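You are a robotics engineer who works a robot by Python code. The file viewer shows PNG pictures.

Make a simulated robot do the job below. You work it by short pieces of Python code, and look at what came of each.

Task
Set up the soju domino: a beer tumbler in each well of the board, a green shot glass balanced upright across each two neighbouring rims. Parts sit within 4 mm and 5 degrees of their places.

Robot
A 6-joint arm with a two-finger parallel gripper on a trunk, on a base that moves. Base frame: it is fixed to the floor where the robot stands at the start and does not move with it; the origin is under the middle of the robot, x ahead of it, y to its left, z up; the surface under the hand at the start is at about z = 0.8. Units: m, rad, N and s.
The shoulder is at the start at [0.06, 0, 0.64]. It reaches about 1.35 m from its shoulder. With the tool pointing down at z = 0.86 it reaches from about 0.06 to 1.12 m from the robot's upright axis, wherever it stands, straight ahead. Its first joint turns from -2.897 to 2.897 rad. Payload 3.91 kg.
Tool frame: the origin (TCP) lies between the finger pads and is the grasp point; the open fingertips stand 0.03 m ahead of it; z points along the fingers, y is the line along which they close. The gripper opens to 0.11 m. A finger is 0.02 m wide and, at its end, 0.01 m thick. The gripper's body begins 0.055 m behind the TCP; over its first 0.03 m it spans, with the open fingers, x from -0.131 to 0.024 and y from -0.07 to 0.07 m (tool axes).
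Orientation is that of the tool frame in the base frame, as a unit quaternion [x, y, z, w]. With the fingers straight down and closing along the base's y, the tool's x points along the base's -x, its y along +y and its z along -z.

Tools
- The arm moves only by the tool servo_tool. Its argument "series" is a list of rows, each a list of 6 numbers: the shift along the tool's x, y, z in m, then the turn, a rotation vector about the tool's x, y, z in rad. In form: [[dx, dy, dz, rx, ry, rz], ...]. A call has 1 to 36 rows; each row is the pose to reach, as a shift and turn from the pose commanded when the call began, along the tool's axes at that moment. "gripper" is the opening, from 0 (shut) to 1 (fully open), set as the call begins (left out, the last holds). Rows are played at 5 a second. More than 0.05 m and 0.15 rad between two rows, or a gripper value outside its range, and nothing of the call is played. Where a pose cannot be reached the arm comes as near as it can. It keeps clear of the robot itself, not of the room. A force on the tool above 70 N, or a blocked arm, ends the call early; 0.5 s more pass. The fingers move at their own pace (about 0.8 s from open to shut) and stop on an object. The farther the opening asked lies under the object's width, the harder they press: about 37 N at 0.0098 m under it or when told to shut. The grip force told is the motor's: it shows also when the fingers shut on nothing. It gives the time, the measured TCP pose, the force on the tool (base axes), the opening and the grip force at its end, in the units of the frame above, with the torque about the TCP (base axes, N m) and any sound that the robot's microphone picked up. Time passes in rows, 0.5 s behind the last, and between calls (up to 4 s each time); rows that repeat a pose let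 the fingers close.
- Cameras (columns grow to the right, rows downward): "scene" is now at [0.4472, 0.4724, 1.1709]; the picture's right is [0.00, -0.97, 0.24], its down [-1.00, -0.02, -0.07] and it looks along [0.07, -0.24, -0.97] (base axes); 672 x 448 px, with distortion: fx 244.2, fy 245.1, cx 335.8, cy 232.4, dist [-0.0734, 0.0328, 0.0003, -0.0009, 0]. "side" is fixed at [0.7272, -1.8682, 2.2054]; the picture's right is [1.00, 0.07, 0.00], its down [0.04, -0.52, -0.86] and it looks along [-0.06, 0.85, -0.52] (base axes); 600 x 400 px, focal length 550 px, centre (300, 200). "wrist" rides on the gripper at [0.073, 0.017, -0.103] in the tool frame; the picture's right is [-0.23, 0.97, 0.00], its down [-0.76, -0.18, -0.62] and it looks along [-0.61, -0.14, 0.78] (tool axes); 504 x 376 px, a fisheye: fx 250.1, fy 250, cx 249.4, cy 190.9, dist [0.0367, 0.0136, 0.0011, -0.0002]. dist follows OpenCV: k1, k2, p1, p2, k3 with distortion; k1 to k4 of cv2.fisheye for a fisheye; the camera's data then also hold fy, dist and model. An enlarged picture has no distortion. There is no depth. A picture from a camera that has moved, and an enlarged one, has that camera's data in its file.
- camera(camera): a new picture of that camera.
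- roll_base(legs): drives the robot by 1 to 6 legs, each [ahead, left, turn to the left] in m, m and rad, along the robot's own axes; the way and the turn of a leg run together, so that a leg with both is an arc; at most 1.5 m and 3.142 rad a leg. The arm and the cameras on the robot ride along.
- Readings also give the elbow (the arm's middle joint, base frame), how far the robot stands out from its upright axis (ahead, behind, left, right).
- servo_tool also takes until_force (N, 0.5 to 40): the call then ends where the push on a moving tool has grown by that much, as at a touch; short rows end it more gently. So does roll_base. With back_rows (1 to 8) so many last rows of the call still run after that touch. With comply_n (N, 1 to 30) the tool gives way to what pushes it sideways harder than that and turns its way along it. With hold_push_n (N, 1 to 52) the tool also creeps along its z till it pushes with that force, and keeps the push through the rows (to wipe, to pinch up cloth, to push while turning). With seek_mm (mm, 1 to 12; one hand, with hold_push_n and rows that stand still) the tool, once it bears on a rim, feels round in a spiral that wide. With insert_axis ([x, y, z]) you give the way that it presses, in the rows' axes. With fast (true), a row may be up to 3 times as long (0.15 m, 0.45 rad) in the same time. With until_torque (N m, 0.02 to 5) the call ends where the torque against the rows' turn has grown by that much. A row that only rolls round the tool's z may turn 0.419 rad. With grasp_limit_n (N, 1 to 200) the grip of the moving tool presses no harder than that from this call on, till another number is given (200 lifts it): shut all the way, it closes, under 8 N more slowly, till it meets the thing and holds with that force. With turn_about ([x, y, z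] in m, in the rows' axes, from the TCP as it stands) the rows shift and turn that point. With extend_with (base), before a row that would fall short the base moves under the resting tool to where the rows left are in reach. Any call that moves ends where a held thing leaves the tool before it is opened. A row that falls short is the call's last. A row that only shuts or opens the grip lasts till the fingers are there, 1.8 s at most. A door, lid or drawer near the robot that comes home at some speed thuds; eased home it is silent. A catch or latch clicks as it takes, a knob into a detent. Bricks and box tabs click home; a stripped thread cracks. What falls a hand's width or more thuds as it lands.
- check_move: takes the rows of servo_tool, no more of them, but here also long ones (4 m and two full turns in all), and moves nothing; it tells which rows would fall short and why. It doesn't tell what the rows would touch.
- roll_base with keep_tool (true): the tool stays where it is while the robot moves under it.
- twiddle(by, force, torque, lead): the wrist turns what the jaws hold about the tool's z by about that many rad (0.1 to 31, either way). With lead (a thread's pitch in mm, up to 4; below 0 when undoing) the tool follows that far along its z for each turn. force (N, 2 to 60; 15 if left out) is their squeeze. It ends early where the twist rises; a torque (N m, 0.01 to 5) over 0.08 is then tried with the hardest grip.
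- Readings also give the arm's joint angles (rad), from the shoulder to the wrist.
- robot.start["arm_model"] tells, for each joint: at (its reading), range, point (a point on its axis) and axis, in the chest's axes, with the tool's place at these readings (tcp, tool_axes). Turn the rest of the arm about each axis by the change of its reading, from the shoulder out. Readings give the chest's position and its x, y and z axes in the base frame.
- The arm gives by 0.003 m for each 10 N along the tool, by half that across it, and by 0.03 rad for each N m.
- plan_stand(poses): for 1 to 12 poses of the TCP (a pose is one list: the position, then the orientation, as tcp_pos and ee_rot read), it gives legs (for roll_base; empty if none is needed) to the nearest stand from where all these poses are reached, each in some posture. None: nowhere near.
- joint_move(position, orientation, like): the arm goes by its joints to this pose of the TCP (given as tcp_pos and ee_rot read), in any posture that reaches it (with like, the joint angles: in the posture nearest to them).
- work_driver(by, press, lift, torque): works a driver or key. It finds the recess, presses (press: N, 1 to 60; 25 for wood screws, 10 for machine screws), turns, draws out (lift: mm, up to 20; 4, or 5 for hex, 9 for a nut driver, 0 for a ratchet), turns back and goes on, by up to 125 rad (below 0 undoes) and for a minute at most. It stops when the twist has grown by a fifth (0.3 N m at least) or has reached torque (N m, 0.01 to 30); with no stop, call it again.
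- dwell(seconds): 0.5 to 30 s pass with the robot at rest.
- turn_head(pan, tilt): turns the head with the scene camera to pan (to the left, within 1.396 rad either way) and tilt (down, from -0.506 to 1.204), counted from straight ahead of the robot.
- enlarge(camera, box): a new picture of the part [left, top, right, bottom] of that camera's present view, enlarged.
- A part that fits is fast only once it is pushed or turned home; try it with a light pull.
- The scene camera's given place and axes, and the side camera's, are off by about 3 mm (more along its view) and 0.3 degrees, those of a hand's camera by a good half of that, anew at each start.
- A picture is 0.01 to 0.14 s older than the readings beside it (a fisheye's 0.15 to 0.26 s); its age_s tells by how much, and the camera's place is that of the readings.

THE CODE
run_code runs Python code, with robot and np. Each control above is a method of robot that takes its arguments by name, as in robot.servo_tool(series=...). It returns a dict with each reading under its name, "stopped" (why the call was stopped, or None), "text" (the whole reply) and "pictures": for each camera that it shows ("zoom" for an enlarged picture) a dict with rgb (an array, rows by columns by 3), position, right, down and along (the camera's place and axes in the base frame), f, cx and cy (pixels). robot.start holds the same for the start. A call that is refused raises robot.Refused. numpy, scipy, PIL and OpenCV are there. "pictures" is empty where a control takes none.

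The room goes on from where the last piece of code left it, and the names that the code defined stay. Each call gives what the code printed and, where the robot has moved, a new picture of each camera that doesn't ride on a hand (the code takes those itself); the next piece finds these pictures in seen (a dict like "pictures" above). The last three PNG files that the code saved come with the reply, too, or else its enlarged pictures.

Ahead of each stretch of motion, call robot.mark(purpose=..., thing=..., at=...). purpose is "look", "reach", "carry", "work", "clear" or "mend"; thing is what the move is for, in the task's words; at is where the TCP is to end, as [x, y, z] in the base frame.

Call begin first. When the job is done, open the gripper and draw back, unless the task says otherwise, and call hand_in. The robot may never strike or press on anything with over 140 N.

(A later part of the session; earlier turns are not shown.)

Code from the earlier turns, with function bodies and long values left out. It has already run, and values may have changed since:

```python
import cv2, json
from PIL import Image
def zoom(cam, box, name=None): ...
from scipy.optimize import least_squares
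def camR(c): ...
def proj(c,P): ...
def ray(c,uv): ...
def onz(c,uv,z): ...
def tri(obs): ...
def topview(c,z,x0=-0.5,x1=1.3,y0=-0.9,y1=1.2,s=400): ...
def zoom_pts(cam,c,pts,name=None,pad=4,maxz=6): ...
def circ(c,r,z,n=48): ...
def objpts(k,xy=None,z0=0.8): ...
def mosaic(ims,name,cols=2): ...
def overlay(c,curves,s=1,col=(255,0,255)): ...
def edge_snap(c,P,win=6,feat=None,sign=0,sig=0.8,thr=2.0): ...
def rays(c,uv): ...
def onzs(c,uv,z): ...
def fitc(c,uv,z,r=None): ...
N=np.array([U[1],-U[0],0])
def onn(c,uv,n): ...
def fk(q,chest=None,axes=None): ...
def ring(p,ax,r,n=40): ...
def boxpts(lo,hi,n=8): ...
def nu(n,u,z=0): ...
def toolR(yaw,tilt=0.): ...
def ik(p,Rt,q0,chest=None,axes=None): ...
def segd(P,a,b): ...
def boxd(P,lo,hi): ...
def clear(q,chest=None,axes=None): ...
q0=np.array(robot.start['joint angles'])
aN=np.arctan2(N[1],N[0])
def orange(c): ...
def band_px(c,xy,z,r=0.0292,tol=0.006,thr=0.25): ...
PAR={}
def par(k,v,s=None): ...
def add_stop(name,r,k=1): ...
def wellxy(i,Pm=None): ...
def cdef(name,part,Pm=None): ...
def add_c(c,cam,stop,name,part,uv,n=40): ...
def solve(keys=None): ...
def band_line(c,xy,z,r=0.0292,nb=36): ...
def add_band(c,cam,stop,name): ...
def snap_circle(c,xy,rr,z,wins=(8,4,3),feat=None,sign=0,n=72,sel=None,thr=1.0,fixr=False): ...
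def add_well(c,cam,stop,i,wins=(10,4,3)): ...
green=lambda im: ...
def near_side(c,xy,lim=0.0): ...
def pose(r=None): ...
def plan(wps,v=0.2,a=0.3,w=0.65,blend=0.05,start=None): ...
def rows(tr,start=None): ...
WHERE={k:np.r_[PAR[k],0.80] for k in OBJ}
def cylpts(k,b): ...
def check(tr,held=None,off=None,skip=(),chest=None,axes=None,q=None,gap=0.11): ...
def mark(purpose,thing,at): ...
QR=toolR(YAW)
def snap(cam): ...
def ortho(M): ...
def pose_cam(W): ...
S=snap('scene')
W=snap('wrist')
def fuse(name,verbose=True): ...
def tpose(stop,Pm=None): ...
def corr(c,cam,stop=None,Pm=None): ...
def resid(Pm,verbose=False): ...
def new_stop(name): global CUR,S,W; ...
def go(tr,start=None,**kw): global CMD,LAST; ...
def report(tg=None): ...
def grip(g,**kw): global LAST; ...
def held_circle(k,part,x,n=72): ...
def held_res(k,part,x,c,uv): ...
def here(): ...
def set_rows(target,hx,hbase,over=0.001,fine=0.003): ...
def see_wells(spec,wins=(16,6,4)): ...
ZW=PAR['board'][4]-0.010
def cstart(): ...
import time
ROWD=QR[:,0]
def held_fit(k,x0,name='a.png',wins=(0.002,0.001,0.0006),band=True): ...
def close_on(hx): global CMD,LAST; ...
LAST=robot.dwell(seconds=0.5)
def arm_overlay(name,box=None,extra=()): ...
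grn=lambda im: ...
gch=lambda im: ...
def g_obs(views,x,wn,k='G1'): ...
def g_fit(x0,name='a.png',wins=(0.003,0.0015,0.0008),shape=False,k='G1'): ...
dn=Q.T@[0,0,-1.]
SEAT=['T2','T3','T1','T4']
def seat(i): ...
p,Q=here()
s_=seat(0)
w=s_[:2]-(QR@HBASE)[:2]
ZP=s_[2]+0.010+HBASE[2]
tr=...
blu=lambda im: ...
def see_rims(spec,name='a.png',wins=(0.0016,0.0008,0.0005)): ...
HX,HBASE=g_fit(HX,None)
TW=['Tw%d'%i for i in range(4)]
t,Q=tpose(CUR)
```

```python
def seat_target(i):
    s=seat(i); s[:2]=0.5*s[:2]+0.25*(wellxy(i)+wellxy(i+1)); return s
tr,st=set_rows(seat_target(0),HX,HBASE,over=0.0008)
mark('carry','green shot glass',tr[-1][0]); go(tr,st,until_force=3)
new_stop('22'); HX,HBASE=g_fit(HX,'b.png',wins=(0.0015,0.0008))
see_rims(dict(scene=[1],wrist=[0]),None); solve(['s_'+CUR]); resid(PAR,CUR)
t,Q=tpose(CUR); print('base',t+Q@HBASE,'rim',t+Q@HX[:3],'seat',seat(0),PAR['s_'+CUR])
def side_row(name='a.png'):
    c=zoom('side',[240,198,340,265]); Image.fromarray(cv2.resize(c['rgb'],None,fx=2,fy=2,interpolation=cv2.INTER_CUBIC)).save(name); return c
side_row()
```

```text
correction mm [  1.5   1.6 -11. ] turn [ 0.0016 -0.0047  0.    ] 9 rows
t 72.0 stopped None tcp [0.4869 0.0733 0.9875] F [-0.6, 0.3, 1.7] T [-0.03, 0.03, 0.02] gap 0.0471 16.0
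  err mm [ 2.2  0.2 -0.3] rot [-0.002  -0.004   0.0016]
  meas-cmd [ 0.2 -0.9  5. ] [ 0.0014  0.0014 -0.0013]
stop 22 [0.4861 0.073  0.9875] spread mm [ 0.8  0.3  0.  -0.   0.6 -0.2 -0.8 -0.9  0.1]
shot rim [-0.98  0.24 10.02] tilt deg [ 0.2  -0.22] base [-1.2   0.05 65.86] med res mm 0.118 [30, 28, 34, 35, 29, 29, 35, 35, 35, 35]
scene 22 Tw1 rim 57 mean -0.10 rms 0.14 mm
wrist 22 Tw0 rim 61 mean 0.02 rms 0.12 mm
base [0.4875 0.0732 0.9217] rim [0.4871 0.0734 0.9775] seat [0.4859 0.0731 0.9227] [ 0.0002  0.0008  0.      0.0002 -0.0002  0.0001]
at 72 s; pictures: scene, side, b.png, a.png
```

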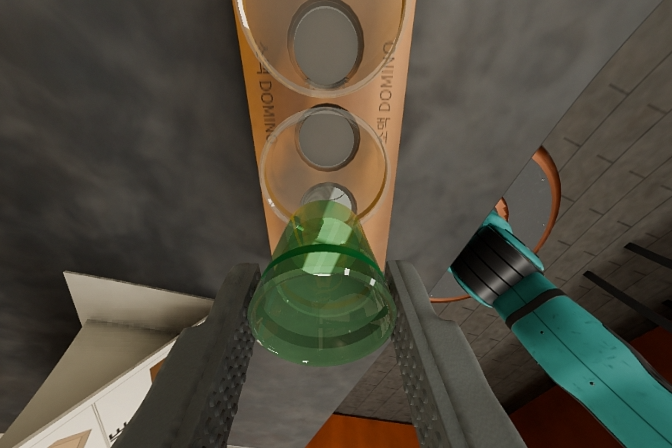

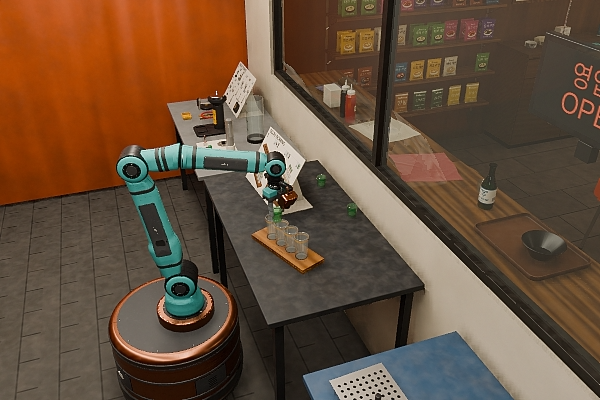

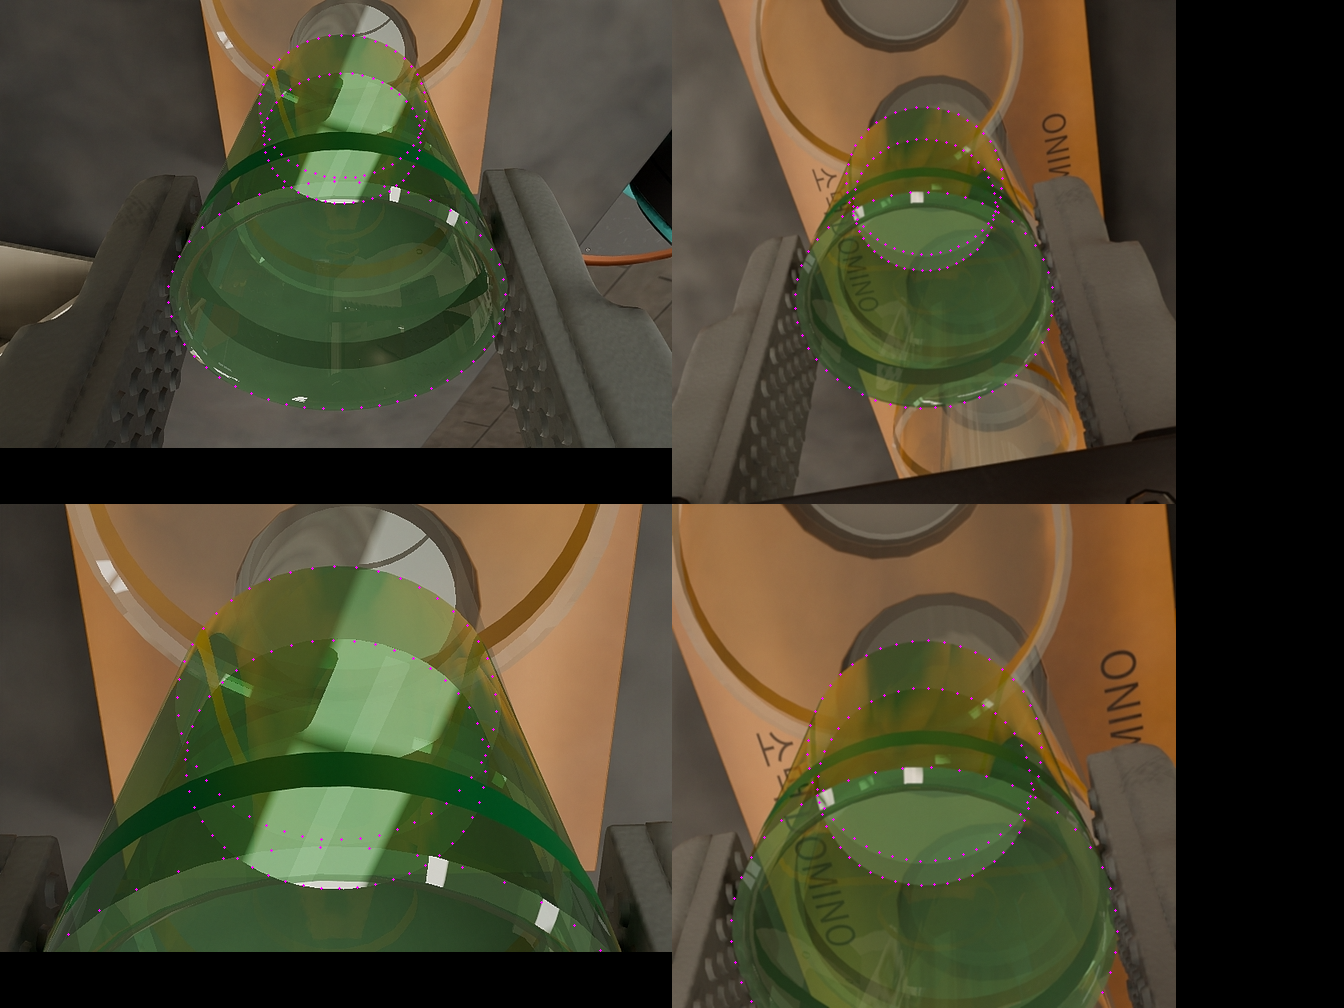

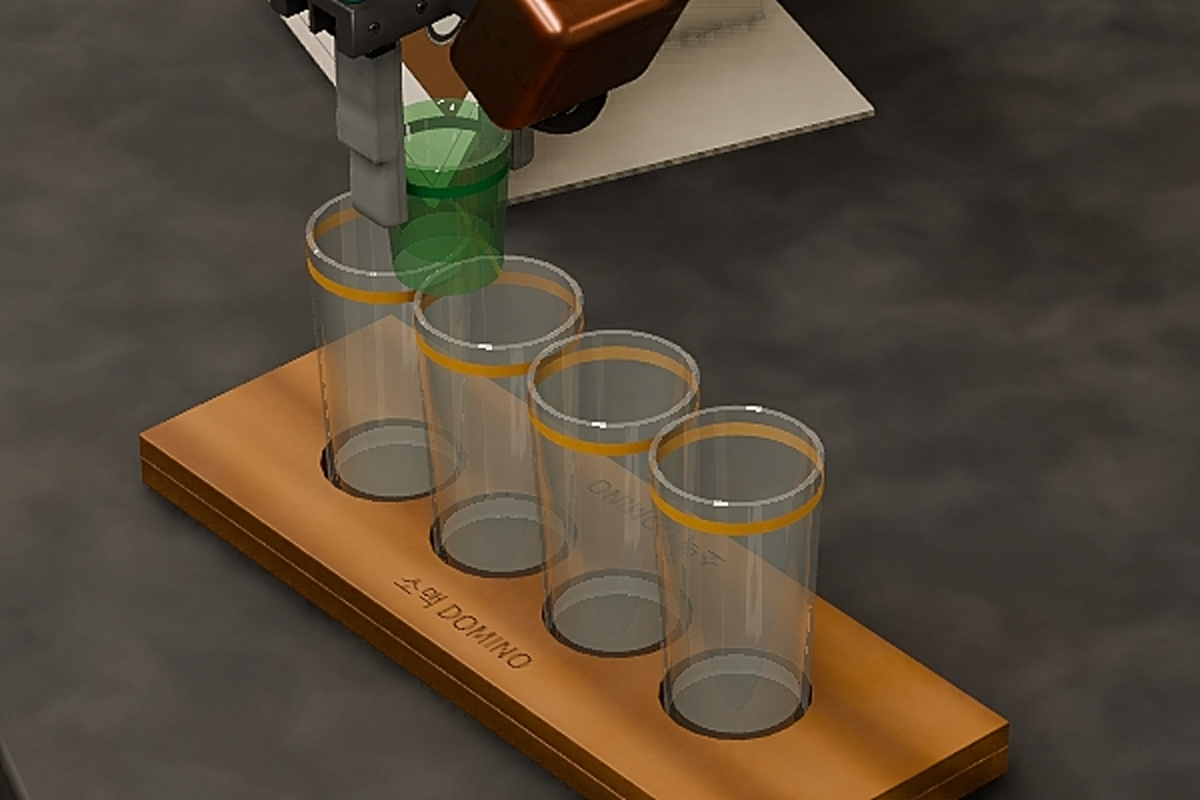

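```python
OPG=0.64
mark('clear','green shot glass',np.r_[t[:2],1.04]); grip(OPG)
time.sleep(1.0)
new_stop('23'); HX,HBASE=g_fit(HX,'b.png',wins=(0.002,0.001,0.0008))
see_rims(dict(scene=[1],wrist=[0]),None); solve(['s_'+CUR])
t,Q=tpose(CUR); b=t+Q@HBASE; print('base',b,'rim',t+Q@HX[:3],'seat',seat(0),'nominal',(wellxy(0)+wellxy(1))/2); WHERE['G1']=b
p,Q=here(); xy=PAR['G3']; Q3=toolR(aN+np.pi/2)
tr=plan([(np.r_[p[:2],1.065],QR),(np.r_[xy,0.95]-N*0.004,Q3),(np.r_[xy,0.863],Q3)],blend=[0.045,0.05],start=cstart())
m=check(tr,skip=['G3'],gap=0.07); m=check(tr[3:],skip=['G3'],gap=0.07)
print(np.array([a for a,_ in tr[:6]])-p)
```

```text
t 72.6 stopped None tcp [0.4859 0.0747 0.9867] F [0.7, 0.4, -1.0] T [0.0, 0.01, 0.01] gap 0.0698 0.0
  meas-cmd [-0.8  0.5  4.2] [ 0.0014  0.0014 -0.0013]
   ['mean force: [0.14, -0.34, 1.2]']
stop 23 [0.4856 0.0739 0.9863] spread mm [ 0.3  0.8  0.4 -0.2 -0.  -0.  -0.1 -0.8 -0.4]
shot rim [-1.48  0.75  9.28] tilt deg [0.45 0.19] base [-1.3   0.31 65.11] med res mm 0.128 [30, 28, 35, 35, 29, 29, 34, 30, 35, 32]
base [0.4872 0.0732 0.9215] rim [0.4873 0.0733 0.9773] seat [0.4859 0.0731 0.9227] nominal [0.4854 0.0722]
20 rows {'wall': (0.021, 19), 'hand-T2': (0.04, 0), 'hand-T3': (0.04, 0), 'hand-G1': (0.0, 0)} [-0.41  0.41  0.    1.42 -0.    1.31  1.56]
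17 rows {'wall': (0.021, 16), 'hand-G1': (0.04, 2)} [-0.41  0.41  0.    1.42 -0.    1.31  1.56]
[[0.     0.     0.0057]
 [0.     0.     0.0226]
 [0.0011 0.0009 0.048 ]
 [0.0095 0.0074 0.0652]
 [0.0269 0.0208 0.0685]
 [0.0527 0.0407 0.0599]]
at 73 s; pictures: scene, side, b.png
```

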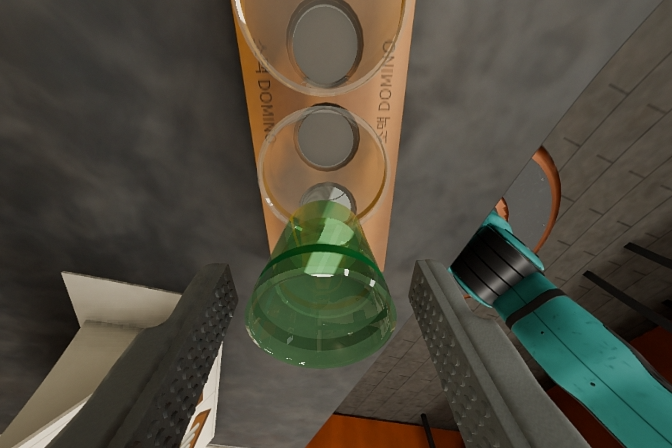

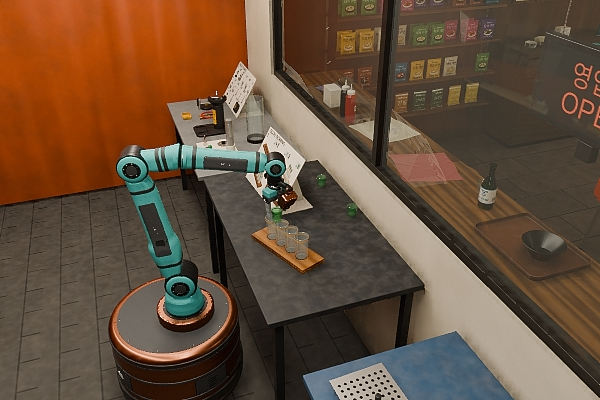

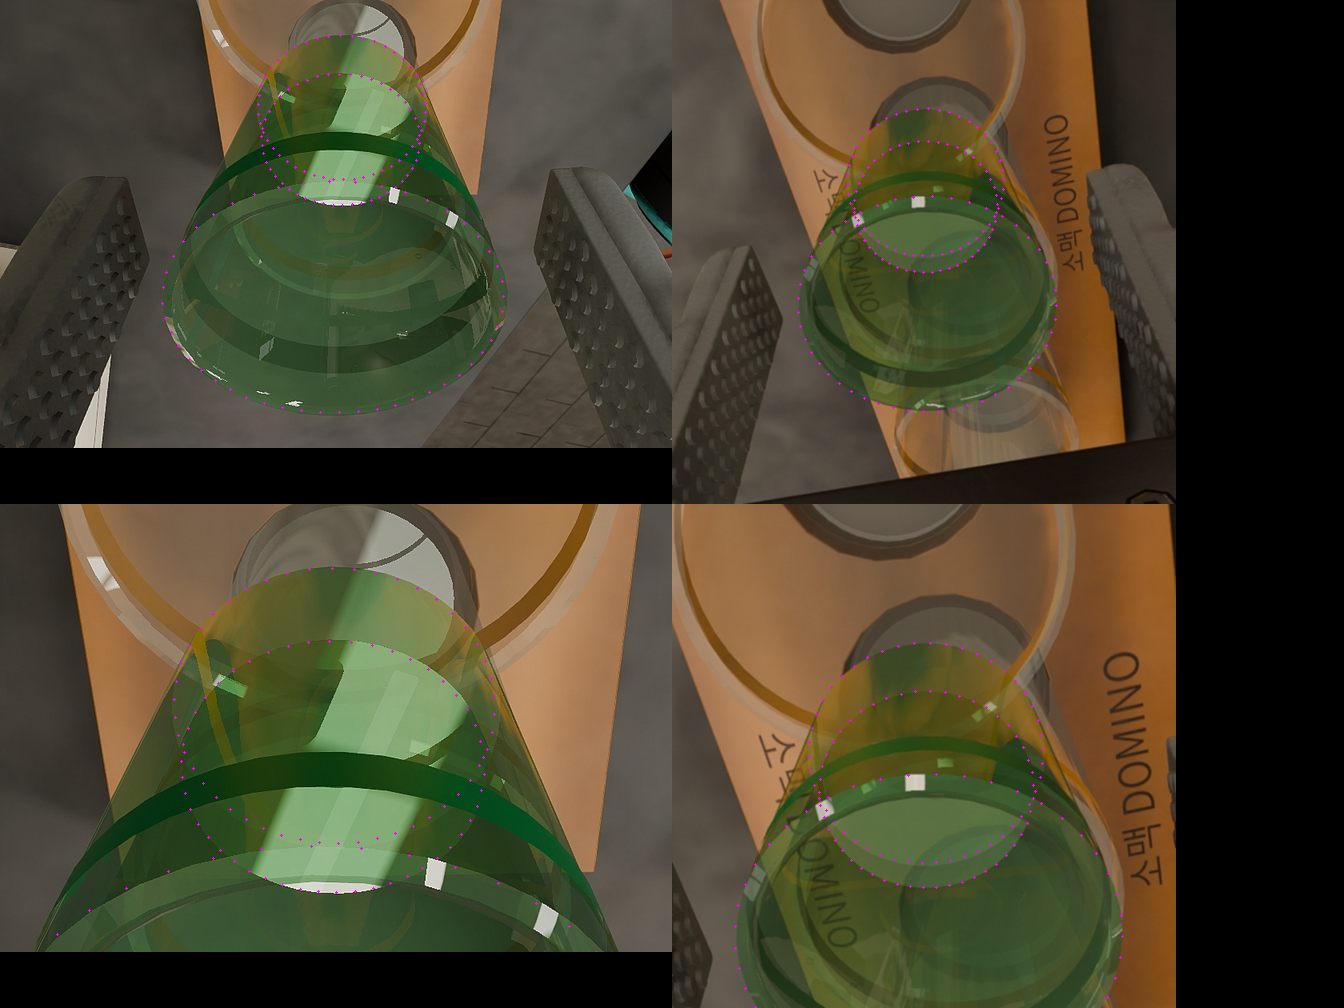

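```python
tr=plan([(np.r_[p[:2],1.065],QR),(np.r_[xy,0.965]-N*0.006,Q3),(np.r_[xy,0.863],Q3)],blend=[0.045,0.055],start=cstart())
mark('reach','green shot glass',tr[-1][0]); go(tr,cstart())
new_stop('24'); t,Q=tpose(CUR); x0=Q.T@(np.r_[xy,0.853]-t); print(x0)
HX,HBASE=g_fit(np.r_[x0,0,0])
```

```text
t 77.9 stopped None tcp [0.8112 0.3233 0.8642] F [0.4, 0.1, 0.7] T [-0.03, 0.0, 0.04] gap 0.0698 0.2
  err mm [ 0.3 -0.5  1.2] rot [-0.0034  0.0022  0.0026]
  meas-cmd [-0.8 -0.8  5. ] [-0.0034  0.0022  0.0026]
stop 24 [0.81   0.3239 0.8638] spread mm [ 1.2 -0.6  0.4 -0.3  0.7  0.  -0.9 -0.1 -0.5]
[-0.0004  0.0009  0.0108]
shot rim [-1.18  0.42 10.6 ] tilt deg [0.02 0.14] base [-1.04  0.4  66.44] med res mm 0.076 [34, 30, 34, 35, 29, 29, 34, 30, 35, 31]
at 78 s; pictures: scene, side, a.png
```

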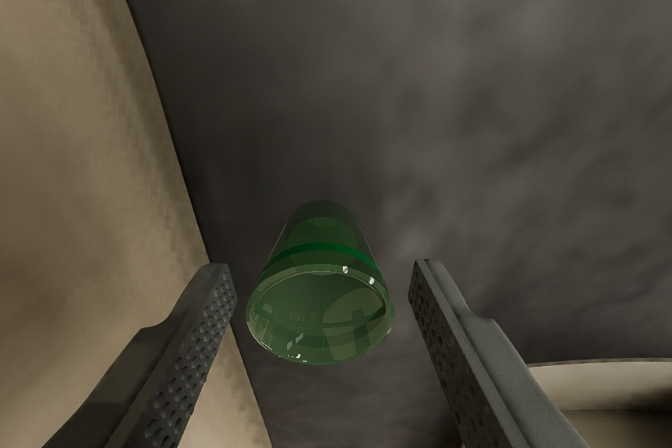

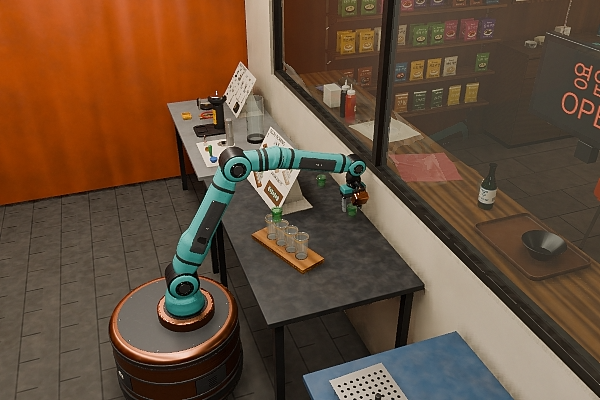

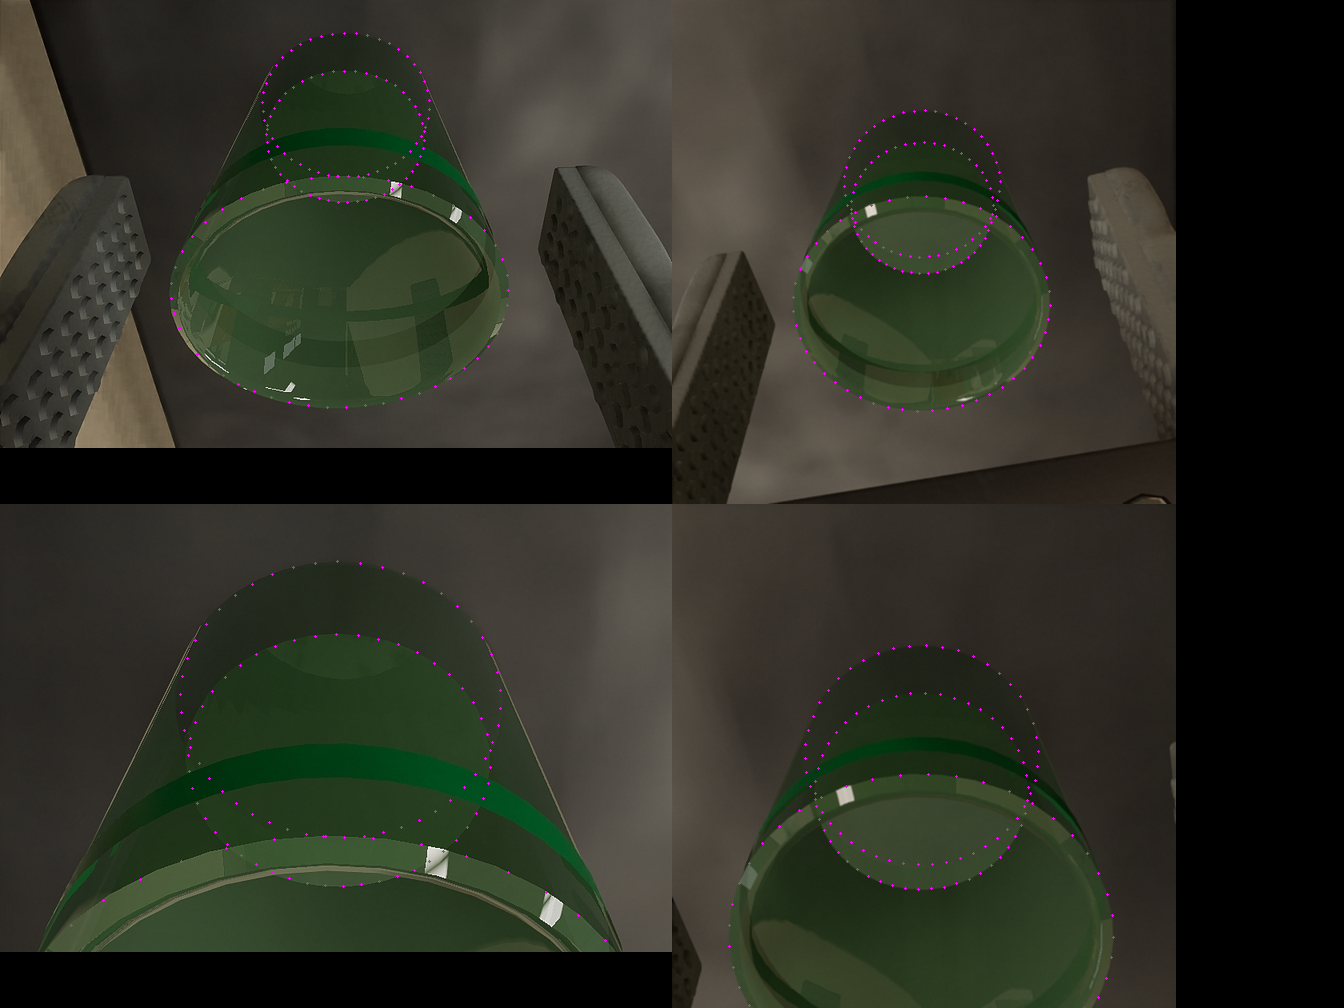

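```python
mark('reach','green shot glass',here()[0]); grip(0.0)
p,Q=here(); s_=seat_target(1); w=s_[:2]-(QR@HBASE)[:2]; ZP=0.9222+0.010+HBASE[2]
tr=plan([(np.r_[p[:2],0.95]-N*0.004,Q3),(np.r_[w,1.05]+QR[:,1]*0.12-ROWD*0.004,QR),(np.r_[w,1.05]-ROWD*0.002,QR),(np.r_[w,ZP],QR)],blend=[0.06,0.08,0.038],start=cstart())
m=check(tr,held='G3',off=HBASE[2],gap=0.048)
if 0.045<LAST['finger_gap']<0.050 and LAST['grip_force']>12 and min(v[0] for v in m.values())>0.009:
    mark('carry','green shot glass',np.r_[w,ZP-0.01]); go(tr,cstart())
    time.sleep(0.5); new_stop('25'); HX,HBASE=g_fit(HX,'b.png')
    see_wells(dict(scene=[3,2],wrist=[1]),wins=(10,5,3)); solve(['s_'+CUR])
    see_rims(dict(scene=[2,3],wrist=[1,3]))
    solve(['s_'+CUR,'s_21','board']+TW); resid(PAR,CUR)
    for i,k in enumerate(TW): print(k,PAR[k],np.round((PAR[k][:2]-wellxy(i))*1e3,1))
    t,Q=tpose(CUR); print('base',t+Q@HBASE,'rim',t+Q@HX[:3],'seat',seat(1),PAR['s_'+CUR])
```

```text
t 79.5 stopped None tcp [0.811  0.3232 0.8646] F [0.6, -0.5, 1.3] T [0.0, -0.05, -0.02] gap 0.0471 17.6
  meas-cmd [-1.  -0.9  5.4] [-0.0039 -0.0023  0.0026]
   ['mean force: [-0.05, -0.15, 0.52]']
19 rows {'wall': (0.022, 0), 'hand-T1': (0.047, 18), 'hand-T3': (0.047, 18), 'hand-G1': (0.026, 18), 'held-T1': (0.011, 18), 'held-T2': (0.045, 18), 'held-T3': (0.012, 18), 'held-T4': (0.048, 18), 'held-G1': (0.014, 18)} [-0.06 -0.21  0.    1.91 -0.    1.44  0.84]
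t 84.1 stopped None tcp [0.5305 0.0283 0.9969] F [-0.4, -0.4, 0.1] T [0.03, 0.01, 0.0] gap 0.0471 17.6
  err mm [ 1.2 -0.9 -1.7] rot [0.0015 0.0037 0.005 ]
  meas-cmd [-0.8 -1.1  2.8] [0.0015 0.0037 0.005 ]
stop 25 [0.5302 0.0271 0.9977] spread mm [ 0.3  1.2 -0.8 -0.1  0.1  0.4 -0.2 -1.3  0.4]
shot rim [-0.42  0.14 11.17] tilt deg [0.11 0.19] base [-0.24  0.03 67.01] med res mm 0.101 [33, 30, 33, 35, 29, 29, 27, 35, 35, 35]
scene 25 well 3 69 mean 0.10 rms 0.23 mm
scene 25 well 2 72 mean 0.10 rms 0.19 mm
wrist 25 well 1 31 mean 0.02 rms 0.28 mm
scene 25 Tw2 rim 65 mean 0.25 rms 0.35 mm
scene 25 Tw3 rim 35 mean 0.02 rms 0.18 mm
wrist 25 Tw1 rim 65 mean -0.08 rms 0.25 mm
wrist 25 Tw3 rim 36 mean 0.07 rms 0.13 mm
Tw0 [0.4639 0.0949 0.8114] [1.1 0.7]
Tw1 [0.5078 0.0514 0.812 ] [-0.1  1.2]
Tw2 [0.5524 0.007  0.8106] [-0.7  0.7]
Tw3 [ 0.5984 -0.0366  0.811 ] [0.2 1.1]
base [0.5303 0.0271 0.9314] rim [0.5308 0.0269 0.9872] seat [0.5301 0.0292 0.9221] [ 0.0002 -0.      0.0007  0.001   0.0002 -0.    ]
at 84 s; pictures: scene, side, b.png, a.png
```

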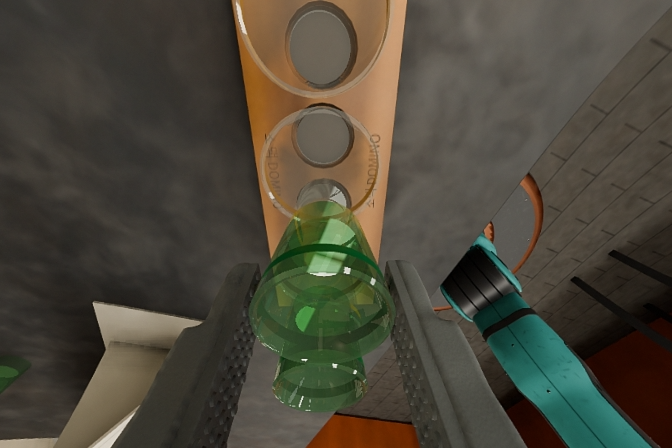

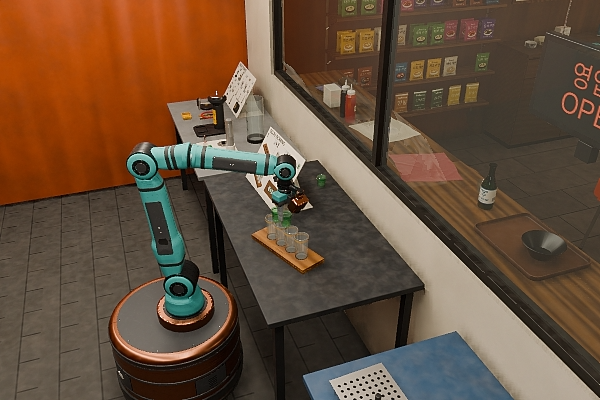

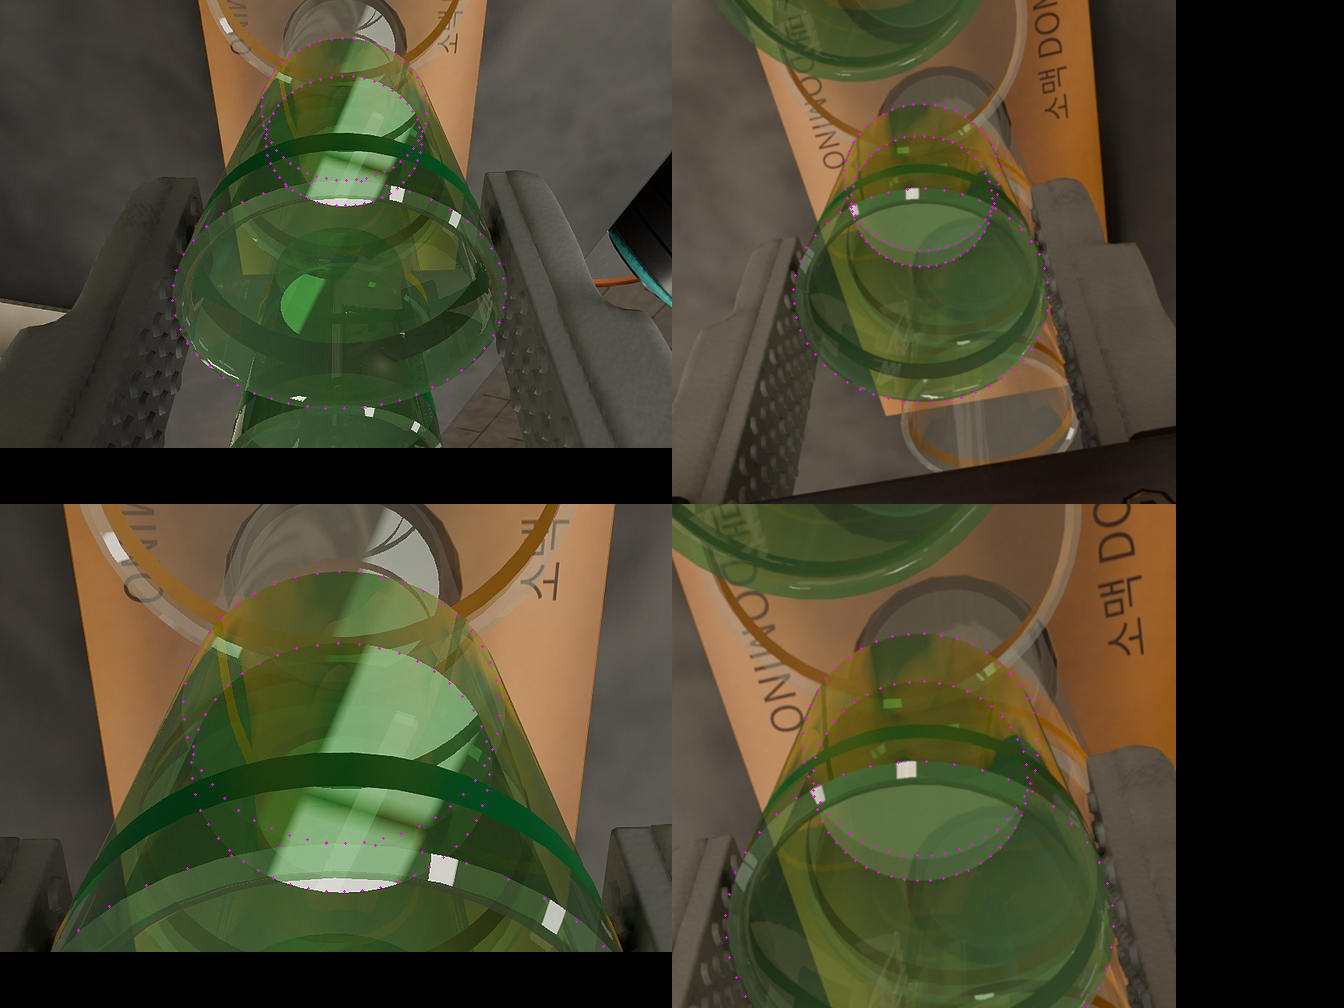

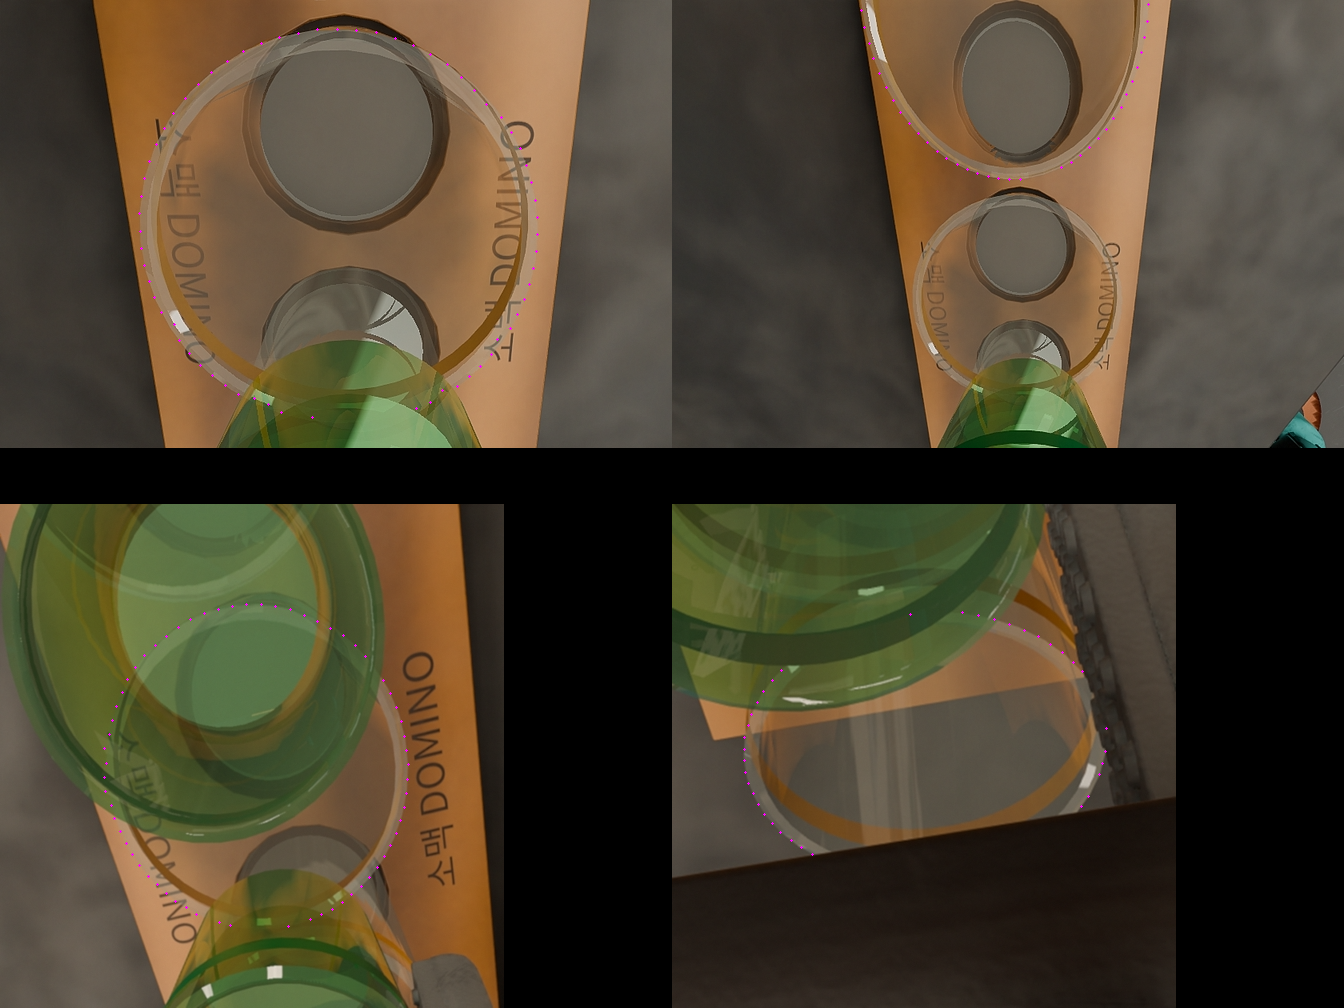

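```python
tg=seat_target(1)-[0.0003,0.0006,0]; tg[2]=0.9222
tr,st=set_rows(tg,HX,HBASE,over=0.0008)
mark('carry','green shot glass',tr[-1][0]); go(tr,st,until_force=3)
time.sleep(0.5); new_stop('26'); HX,HBASE=g_fit(HX,'b.png',wins=(0.0015,0.0008))
see_rims(dict(scene=[2],wrist=[1]),None); solve(['s_'+CUR]); resid(PAR,CUR)
t,Q=tpose(CUR); print('base',t+Q@HBASE,'rim',t+Q@HX[:3],'seat',seat(1),'nominal',(wellxy(1)+wellxy(2))/2,PAR['s_'+CUR])
side_row()
for sn in (0.055,0.11,0.13,0.15):
  for su in (-0.025,0.05,0.12,0.2):
    ch=nu(sn,su,0.6394); out=[]
    for zg in (0.864,0.870):
        q,e=ik(np.r_[PAR['G2'],zg],Q3,q0,ch); o=clear(q,ch); out+=[o['fore-card'],o['upper-table'],o['wall']]
    q,e=ik(np.r_[seat(2)[:2],0.99],QR,q0,ch); o=clear(q,ch); out+=[o['upper-table']]
    print(sn,su,np.round(out,3),np.round(q,2))
```

```text
correction mm [-0.4  1.1 -9.2] turn [-0.0025 -0.0078 -0.    ] 9 rows
t 86.1 stopped None tcp [0.5289 0.0317 0.989 ] F [-0.4, -0.4, 2.4] T [-0.02, 0.01, 0.0] gap 0.0471 17.2
  err mm [-0.6  3.4  0.6] rot [ 0.0012 -0.0008  0.0002]
  meas-cmd [-1.5  1.1  4.9] [0.0028 0.0033 0.0032]
stop 26 [0.5287 0.0308 0.9888] spread mm [ 0.2  0.9  0.2 -0.4 -0.3 -0.3  0.3 -0.6  0.1]
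shot rim [-0.39  0.13 11.14] tilt deg [0.12 0.16] base [-0.24  0.01 66.98] med res mm 0.128 [32, 29, 35, 35, 29, 28, 28, 34, 35, 35]
scene 26 Tw2 rim 66 mean 0.20 rms 0.36 mm
wrist 26 Tw1 rim 63 mean -0.06 rms 0.25 mm
base [0.5291 0.0303 0.9218] rim [0.5289 0.0302 0.9777] seat [0.5301 0.0292 0.9221] nominal [0.5305 0.0283] [-0.0002 -0.0004  0.      0.0002  0.0003  0.001 ]
0.055 -0.025 [-0.     0.067  0.051  0.004  0.068  0.051  0.179] [ 0.02 -0.13  0.    1.86 -0.    1.42  0.75]
0.055 0.05 [0.003 0.074 0.051 0.007 0.075 0.051 0.173] [ 0.15 -0.07  0.    1.8  -0.    1.41  0.63]
0.055 0.12 [0.005 0.079 0.051 0.009 0.08  0.051 0.164] [ 0.25  0.    0.    1.72 -0.    1.42  0.53]
0.055 0.2 [0.006 0.083 0.051 0.01  0.083 0.051 0.153] [ 0.34  0.09  0.    1.62 -0.    1.43  0.43]
0.11 -0.025 [0.008 0.039 0.051 0.012 0.039 0.051 0.132] [ 0.08 -0.21  0.    1.93 -0.    1.42  0.7 ]
0.11 0.05 [0.01  0.045 0.051 0.014 0.046 0.051 0.125] [ 0.21 -0.14  0.    1.87 -0.    1.42  0.57]
0.11 0.12 [0.011 0.05  0.051 0.015 0.05  0.051 0.118] [ 0.31 -0.07  0.    1.8  -0.    1.41  0.47]
0.11 0.2 [0.012 0.053 0.051 0.016 0.053 0.051 0.107] [ 0.41  0.02  0.    1.7  -0.    1.42  0.37]
0.13 -0.025 [0.01  0.027 0.051 0.014 0.028 0.051 0.115] [ 0.1  -0.24  0.    1.96 -0.    1.43  0.68]
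0.13 0.05 [0.012 0.033 0.051 0.016 0.034 0.051 0.108] [ 0.23 -0.17  0.    1.9  -0.    1.42  0.55]
0.13 0.12 [0.013 0.038 0.051 0.017 0.038 0.051 0.1  ] [ 0.33 -0.09  0.    1.82 -0.    1.41  0.44]
0.13 0.2 [0.014 0.041 0.051 0.018 0.041 0.051 0.09 ] [ 0.43  0.    0.    1.72 -0.    1.42  0.34]
0.15 -0.025 [0.013 0.015 0.051 0.017 0.015 0.051 0.098] [ 0.12 -0.27  0.    1.98 -0.    1.44  0.65]
0.15 0.05 [0.014 0.021 0.051 0.018 0.021 0.051 0.09 ] [ 0.25 -0.2   0.    1.92 -0.    1.42  0.52]
0.15 0.12 [0.015 0.025 0.051 0.019 0.025 0.051 0.082] [ 0.36 -0.12  0.    1.85 -0.    1.42  0.42]
0.15 0.2 [0.016 0.028 0.051 0.02  0.029 0.051 0.073] [ 0.46 -0.02  0.    1.75 -0.    1.42  0.32]
at 86 s; pictures: scene, side, b.png, a.png
```

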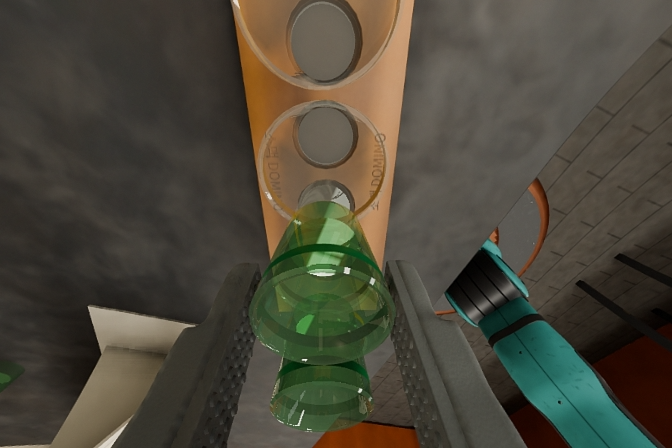

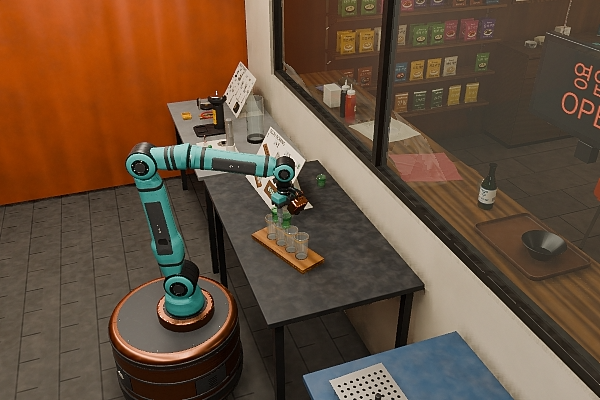

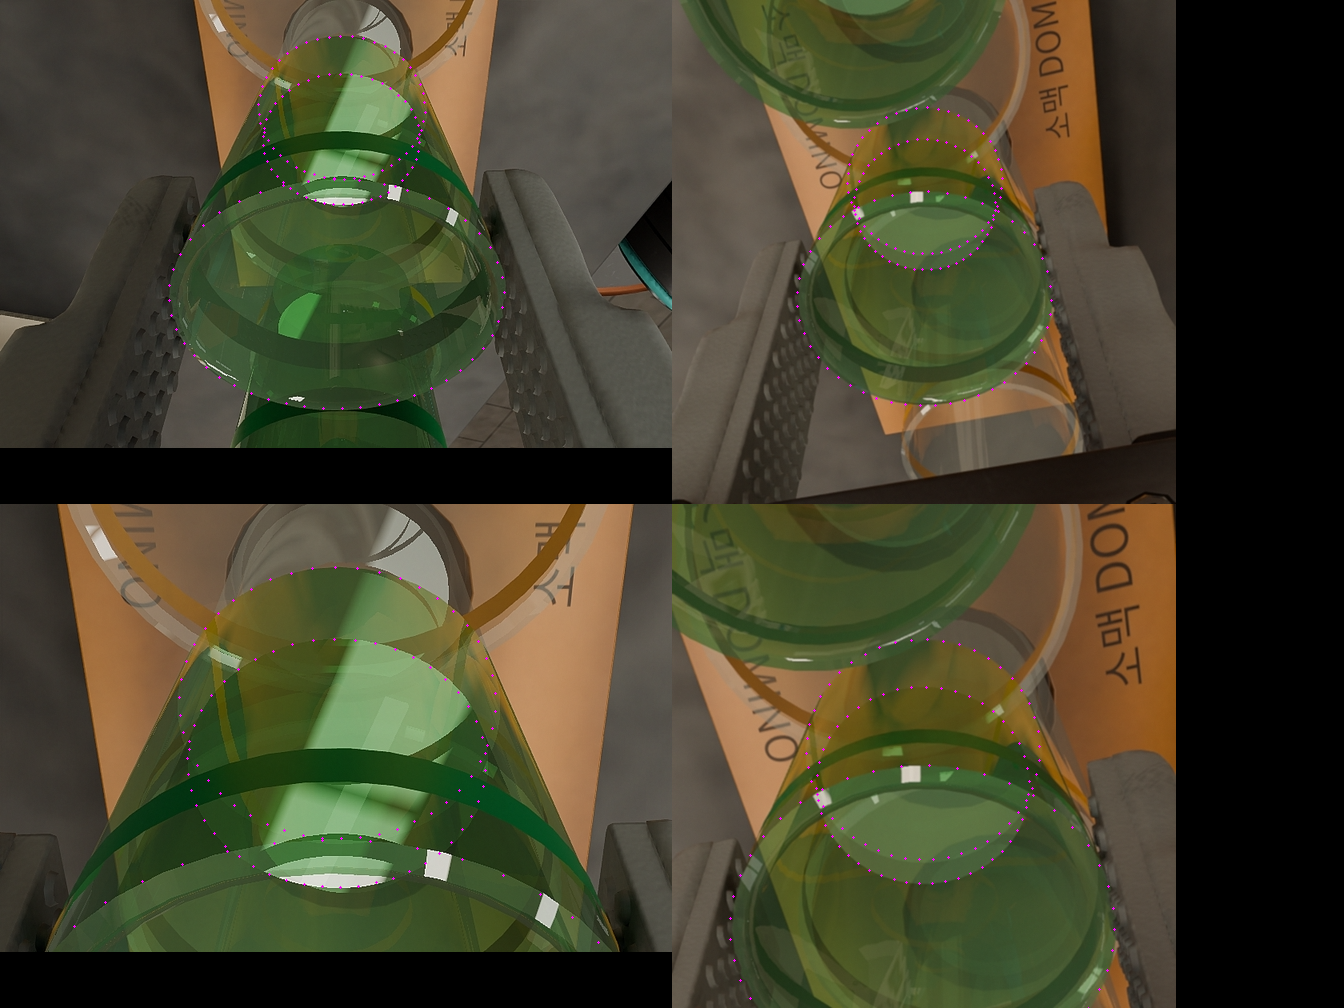

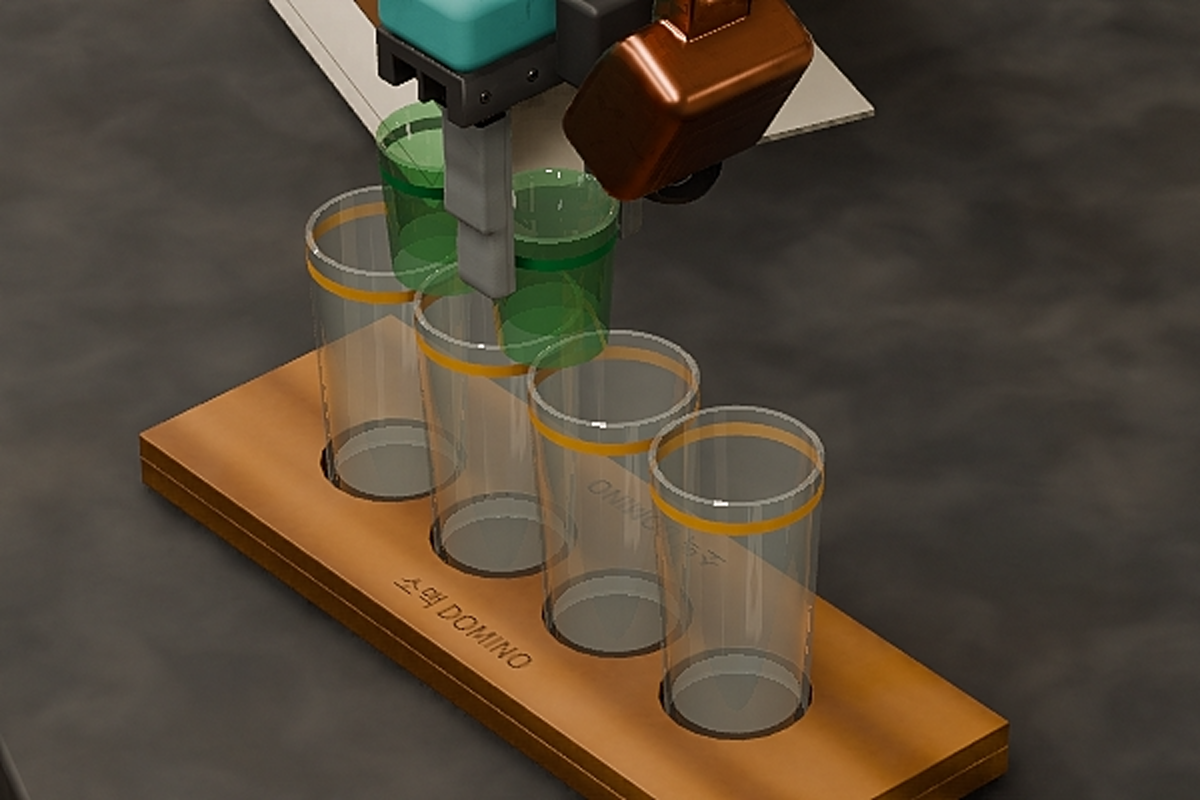

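```python
mark('clear','green shot glass',np.r_[t[:2],1.04]); grip(OPG)
time.sleep(0.5)
new_stop('27'); HX,HBASE=g_fit(HX,None,wins=(0.002,0.001,0.0008))
see_rims(dict(scene=[2],wrist=[1]),None); solve(['s_'+CUR])
t,Q=tpose(CUR); b=t+Q@HBASE; print('base',b,'rim',t+Q@HX[:3],'seat',seat(1),'nominal',(wellxy(1)+wellxy(2))/2); WHERE['G3']=b
p,Q=here(); PA=np.array([0.735,0.19,1.0]); DB=np.array([0.009,0.163,0])
tr=plan([(np.r_[p[:2],1.06],QR),(PA,Q3)],blend=[0.04],start=cstart())
m=check(tr[3:],gap=0.07)
for f in (0.5,1): m2=check([(PA+DB*f,Q3)],gap=0.07,chest=np.array(LAST['chest position'])+DB*f)
if np.linalg.norm(b[:2]-(wellxy(1)+wellxy(2))/2)<0.003 and min(v[0] for v in list(m.values())+list(m2.values()))>0.025:
    mark('reach','green shot glass',np.r_[PAR['G2'],0.868]); go(tr,cstart())
    before=LAST
    LAST=robot.roll_base(legs=[[0.009,0.163,0.0]]); print(LAST['text'])
    new_stop('28')
    Image.fromarray(W['rgb']).save('a.png')
```

```text
t 86.7 stopped None tcp [0.5294 0.0323 0.986 ] F [-1.1, 0.4, -0.3] T [0.03, 0.05, -0.01] gap 0.0701 0.1
  meas-cmd [-1.   1.7  1.9] [0.0028 0.0033 0.005 ]
   ['mean force: [-0.18, -0.55, 1.22]']
stop 27 [0.5294 0.0311 0.9866] spread mm [-0.   1.2 -0.6 -0.2 -0.2  0.6  0.2 -1.  -0. ]
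shot rim [ 0.1  -0.54  9.95] tilt deg [0.07 0.26] base [ 0.35 -0.61 65.79] med res mm 0.2 [34, 29, 35, 35, 29, 29, 25, 33, 35, 29]
base [0.5291 0.0304 0.9214] rim [0.5291 0.0304 0.9772] seat [0.5301 0.0292 0.9221] nominal [0.5305 0.0283]
11 rows {'hand-G1': (0.049, 2), 'hand-G3': (0.038, 2)} [-0.28  0.18  0.    1.49 -0.    1.47  1.43]
1 rows {} [-0.28  0.18  0.    1.49 -0.    1.47  1.43]
1 rows {'upper-table': (0.052, 0)} [-0.28  0.18  0.    1.49 -0.    1.47  1.43]
t 90.5 stopped None tcp [0.7353 0.1904 1.0011] F [0.3, 0.8, -0.3] T [-0.01, 0.05, 0.01] gap 0.0701 0.1
  err mm [0.3 0.4 1.1] rot [0.0022 0.0034 0.0054]
  meas-cmd [-0.7  0.8  3.6] [0.0022 0.0034 0.0054]
time: 92.0
tcp_pos: [0.7438, 0.35, 1.0012]
ee_rot: [0.543, 0.84, 0.0, -0.002]
wrist_force: [-0.9, -0.5, -0.8]
torque: [0.0, 0.02, 0.0]
finger_gap: 0.0701
grip_force: 0.0
joint angles: [-0.272, 0.173, 0.0, 1.494, 0.002, 1.473, 1.417]
elbow: [0.213, 0.2033, 1.2166]
robot x, y, heading: [0.0081, 0.1614, -0.004]
stands out: [0.81, 0.305, 0.305, 0.305]
chest position: [0.072, 0.1631, 0.639]
chest axes: [[1.0, -0.0018, -0.0037], [0.0018, 1.0, -0.0002], [0.0037, 0.0002, 1.0]]
head pan, tilt: [-0.03, 0.531]
stop 28 [0.7433 0.3488 1.0019] spread mm [ 0.5  1.2 -0.7  0.   0.  -0.4 -0.5 -1.2  1.1]
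at 92 s; pictures: scene, side, a.png
```

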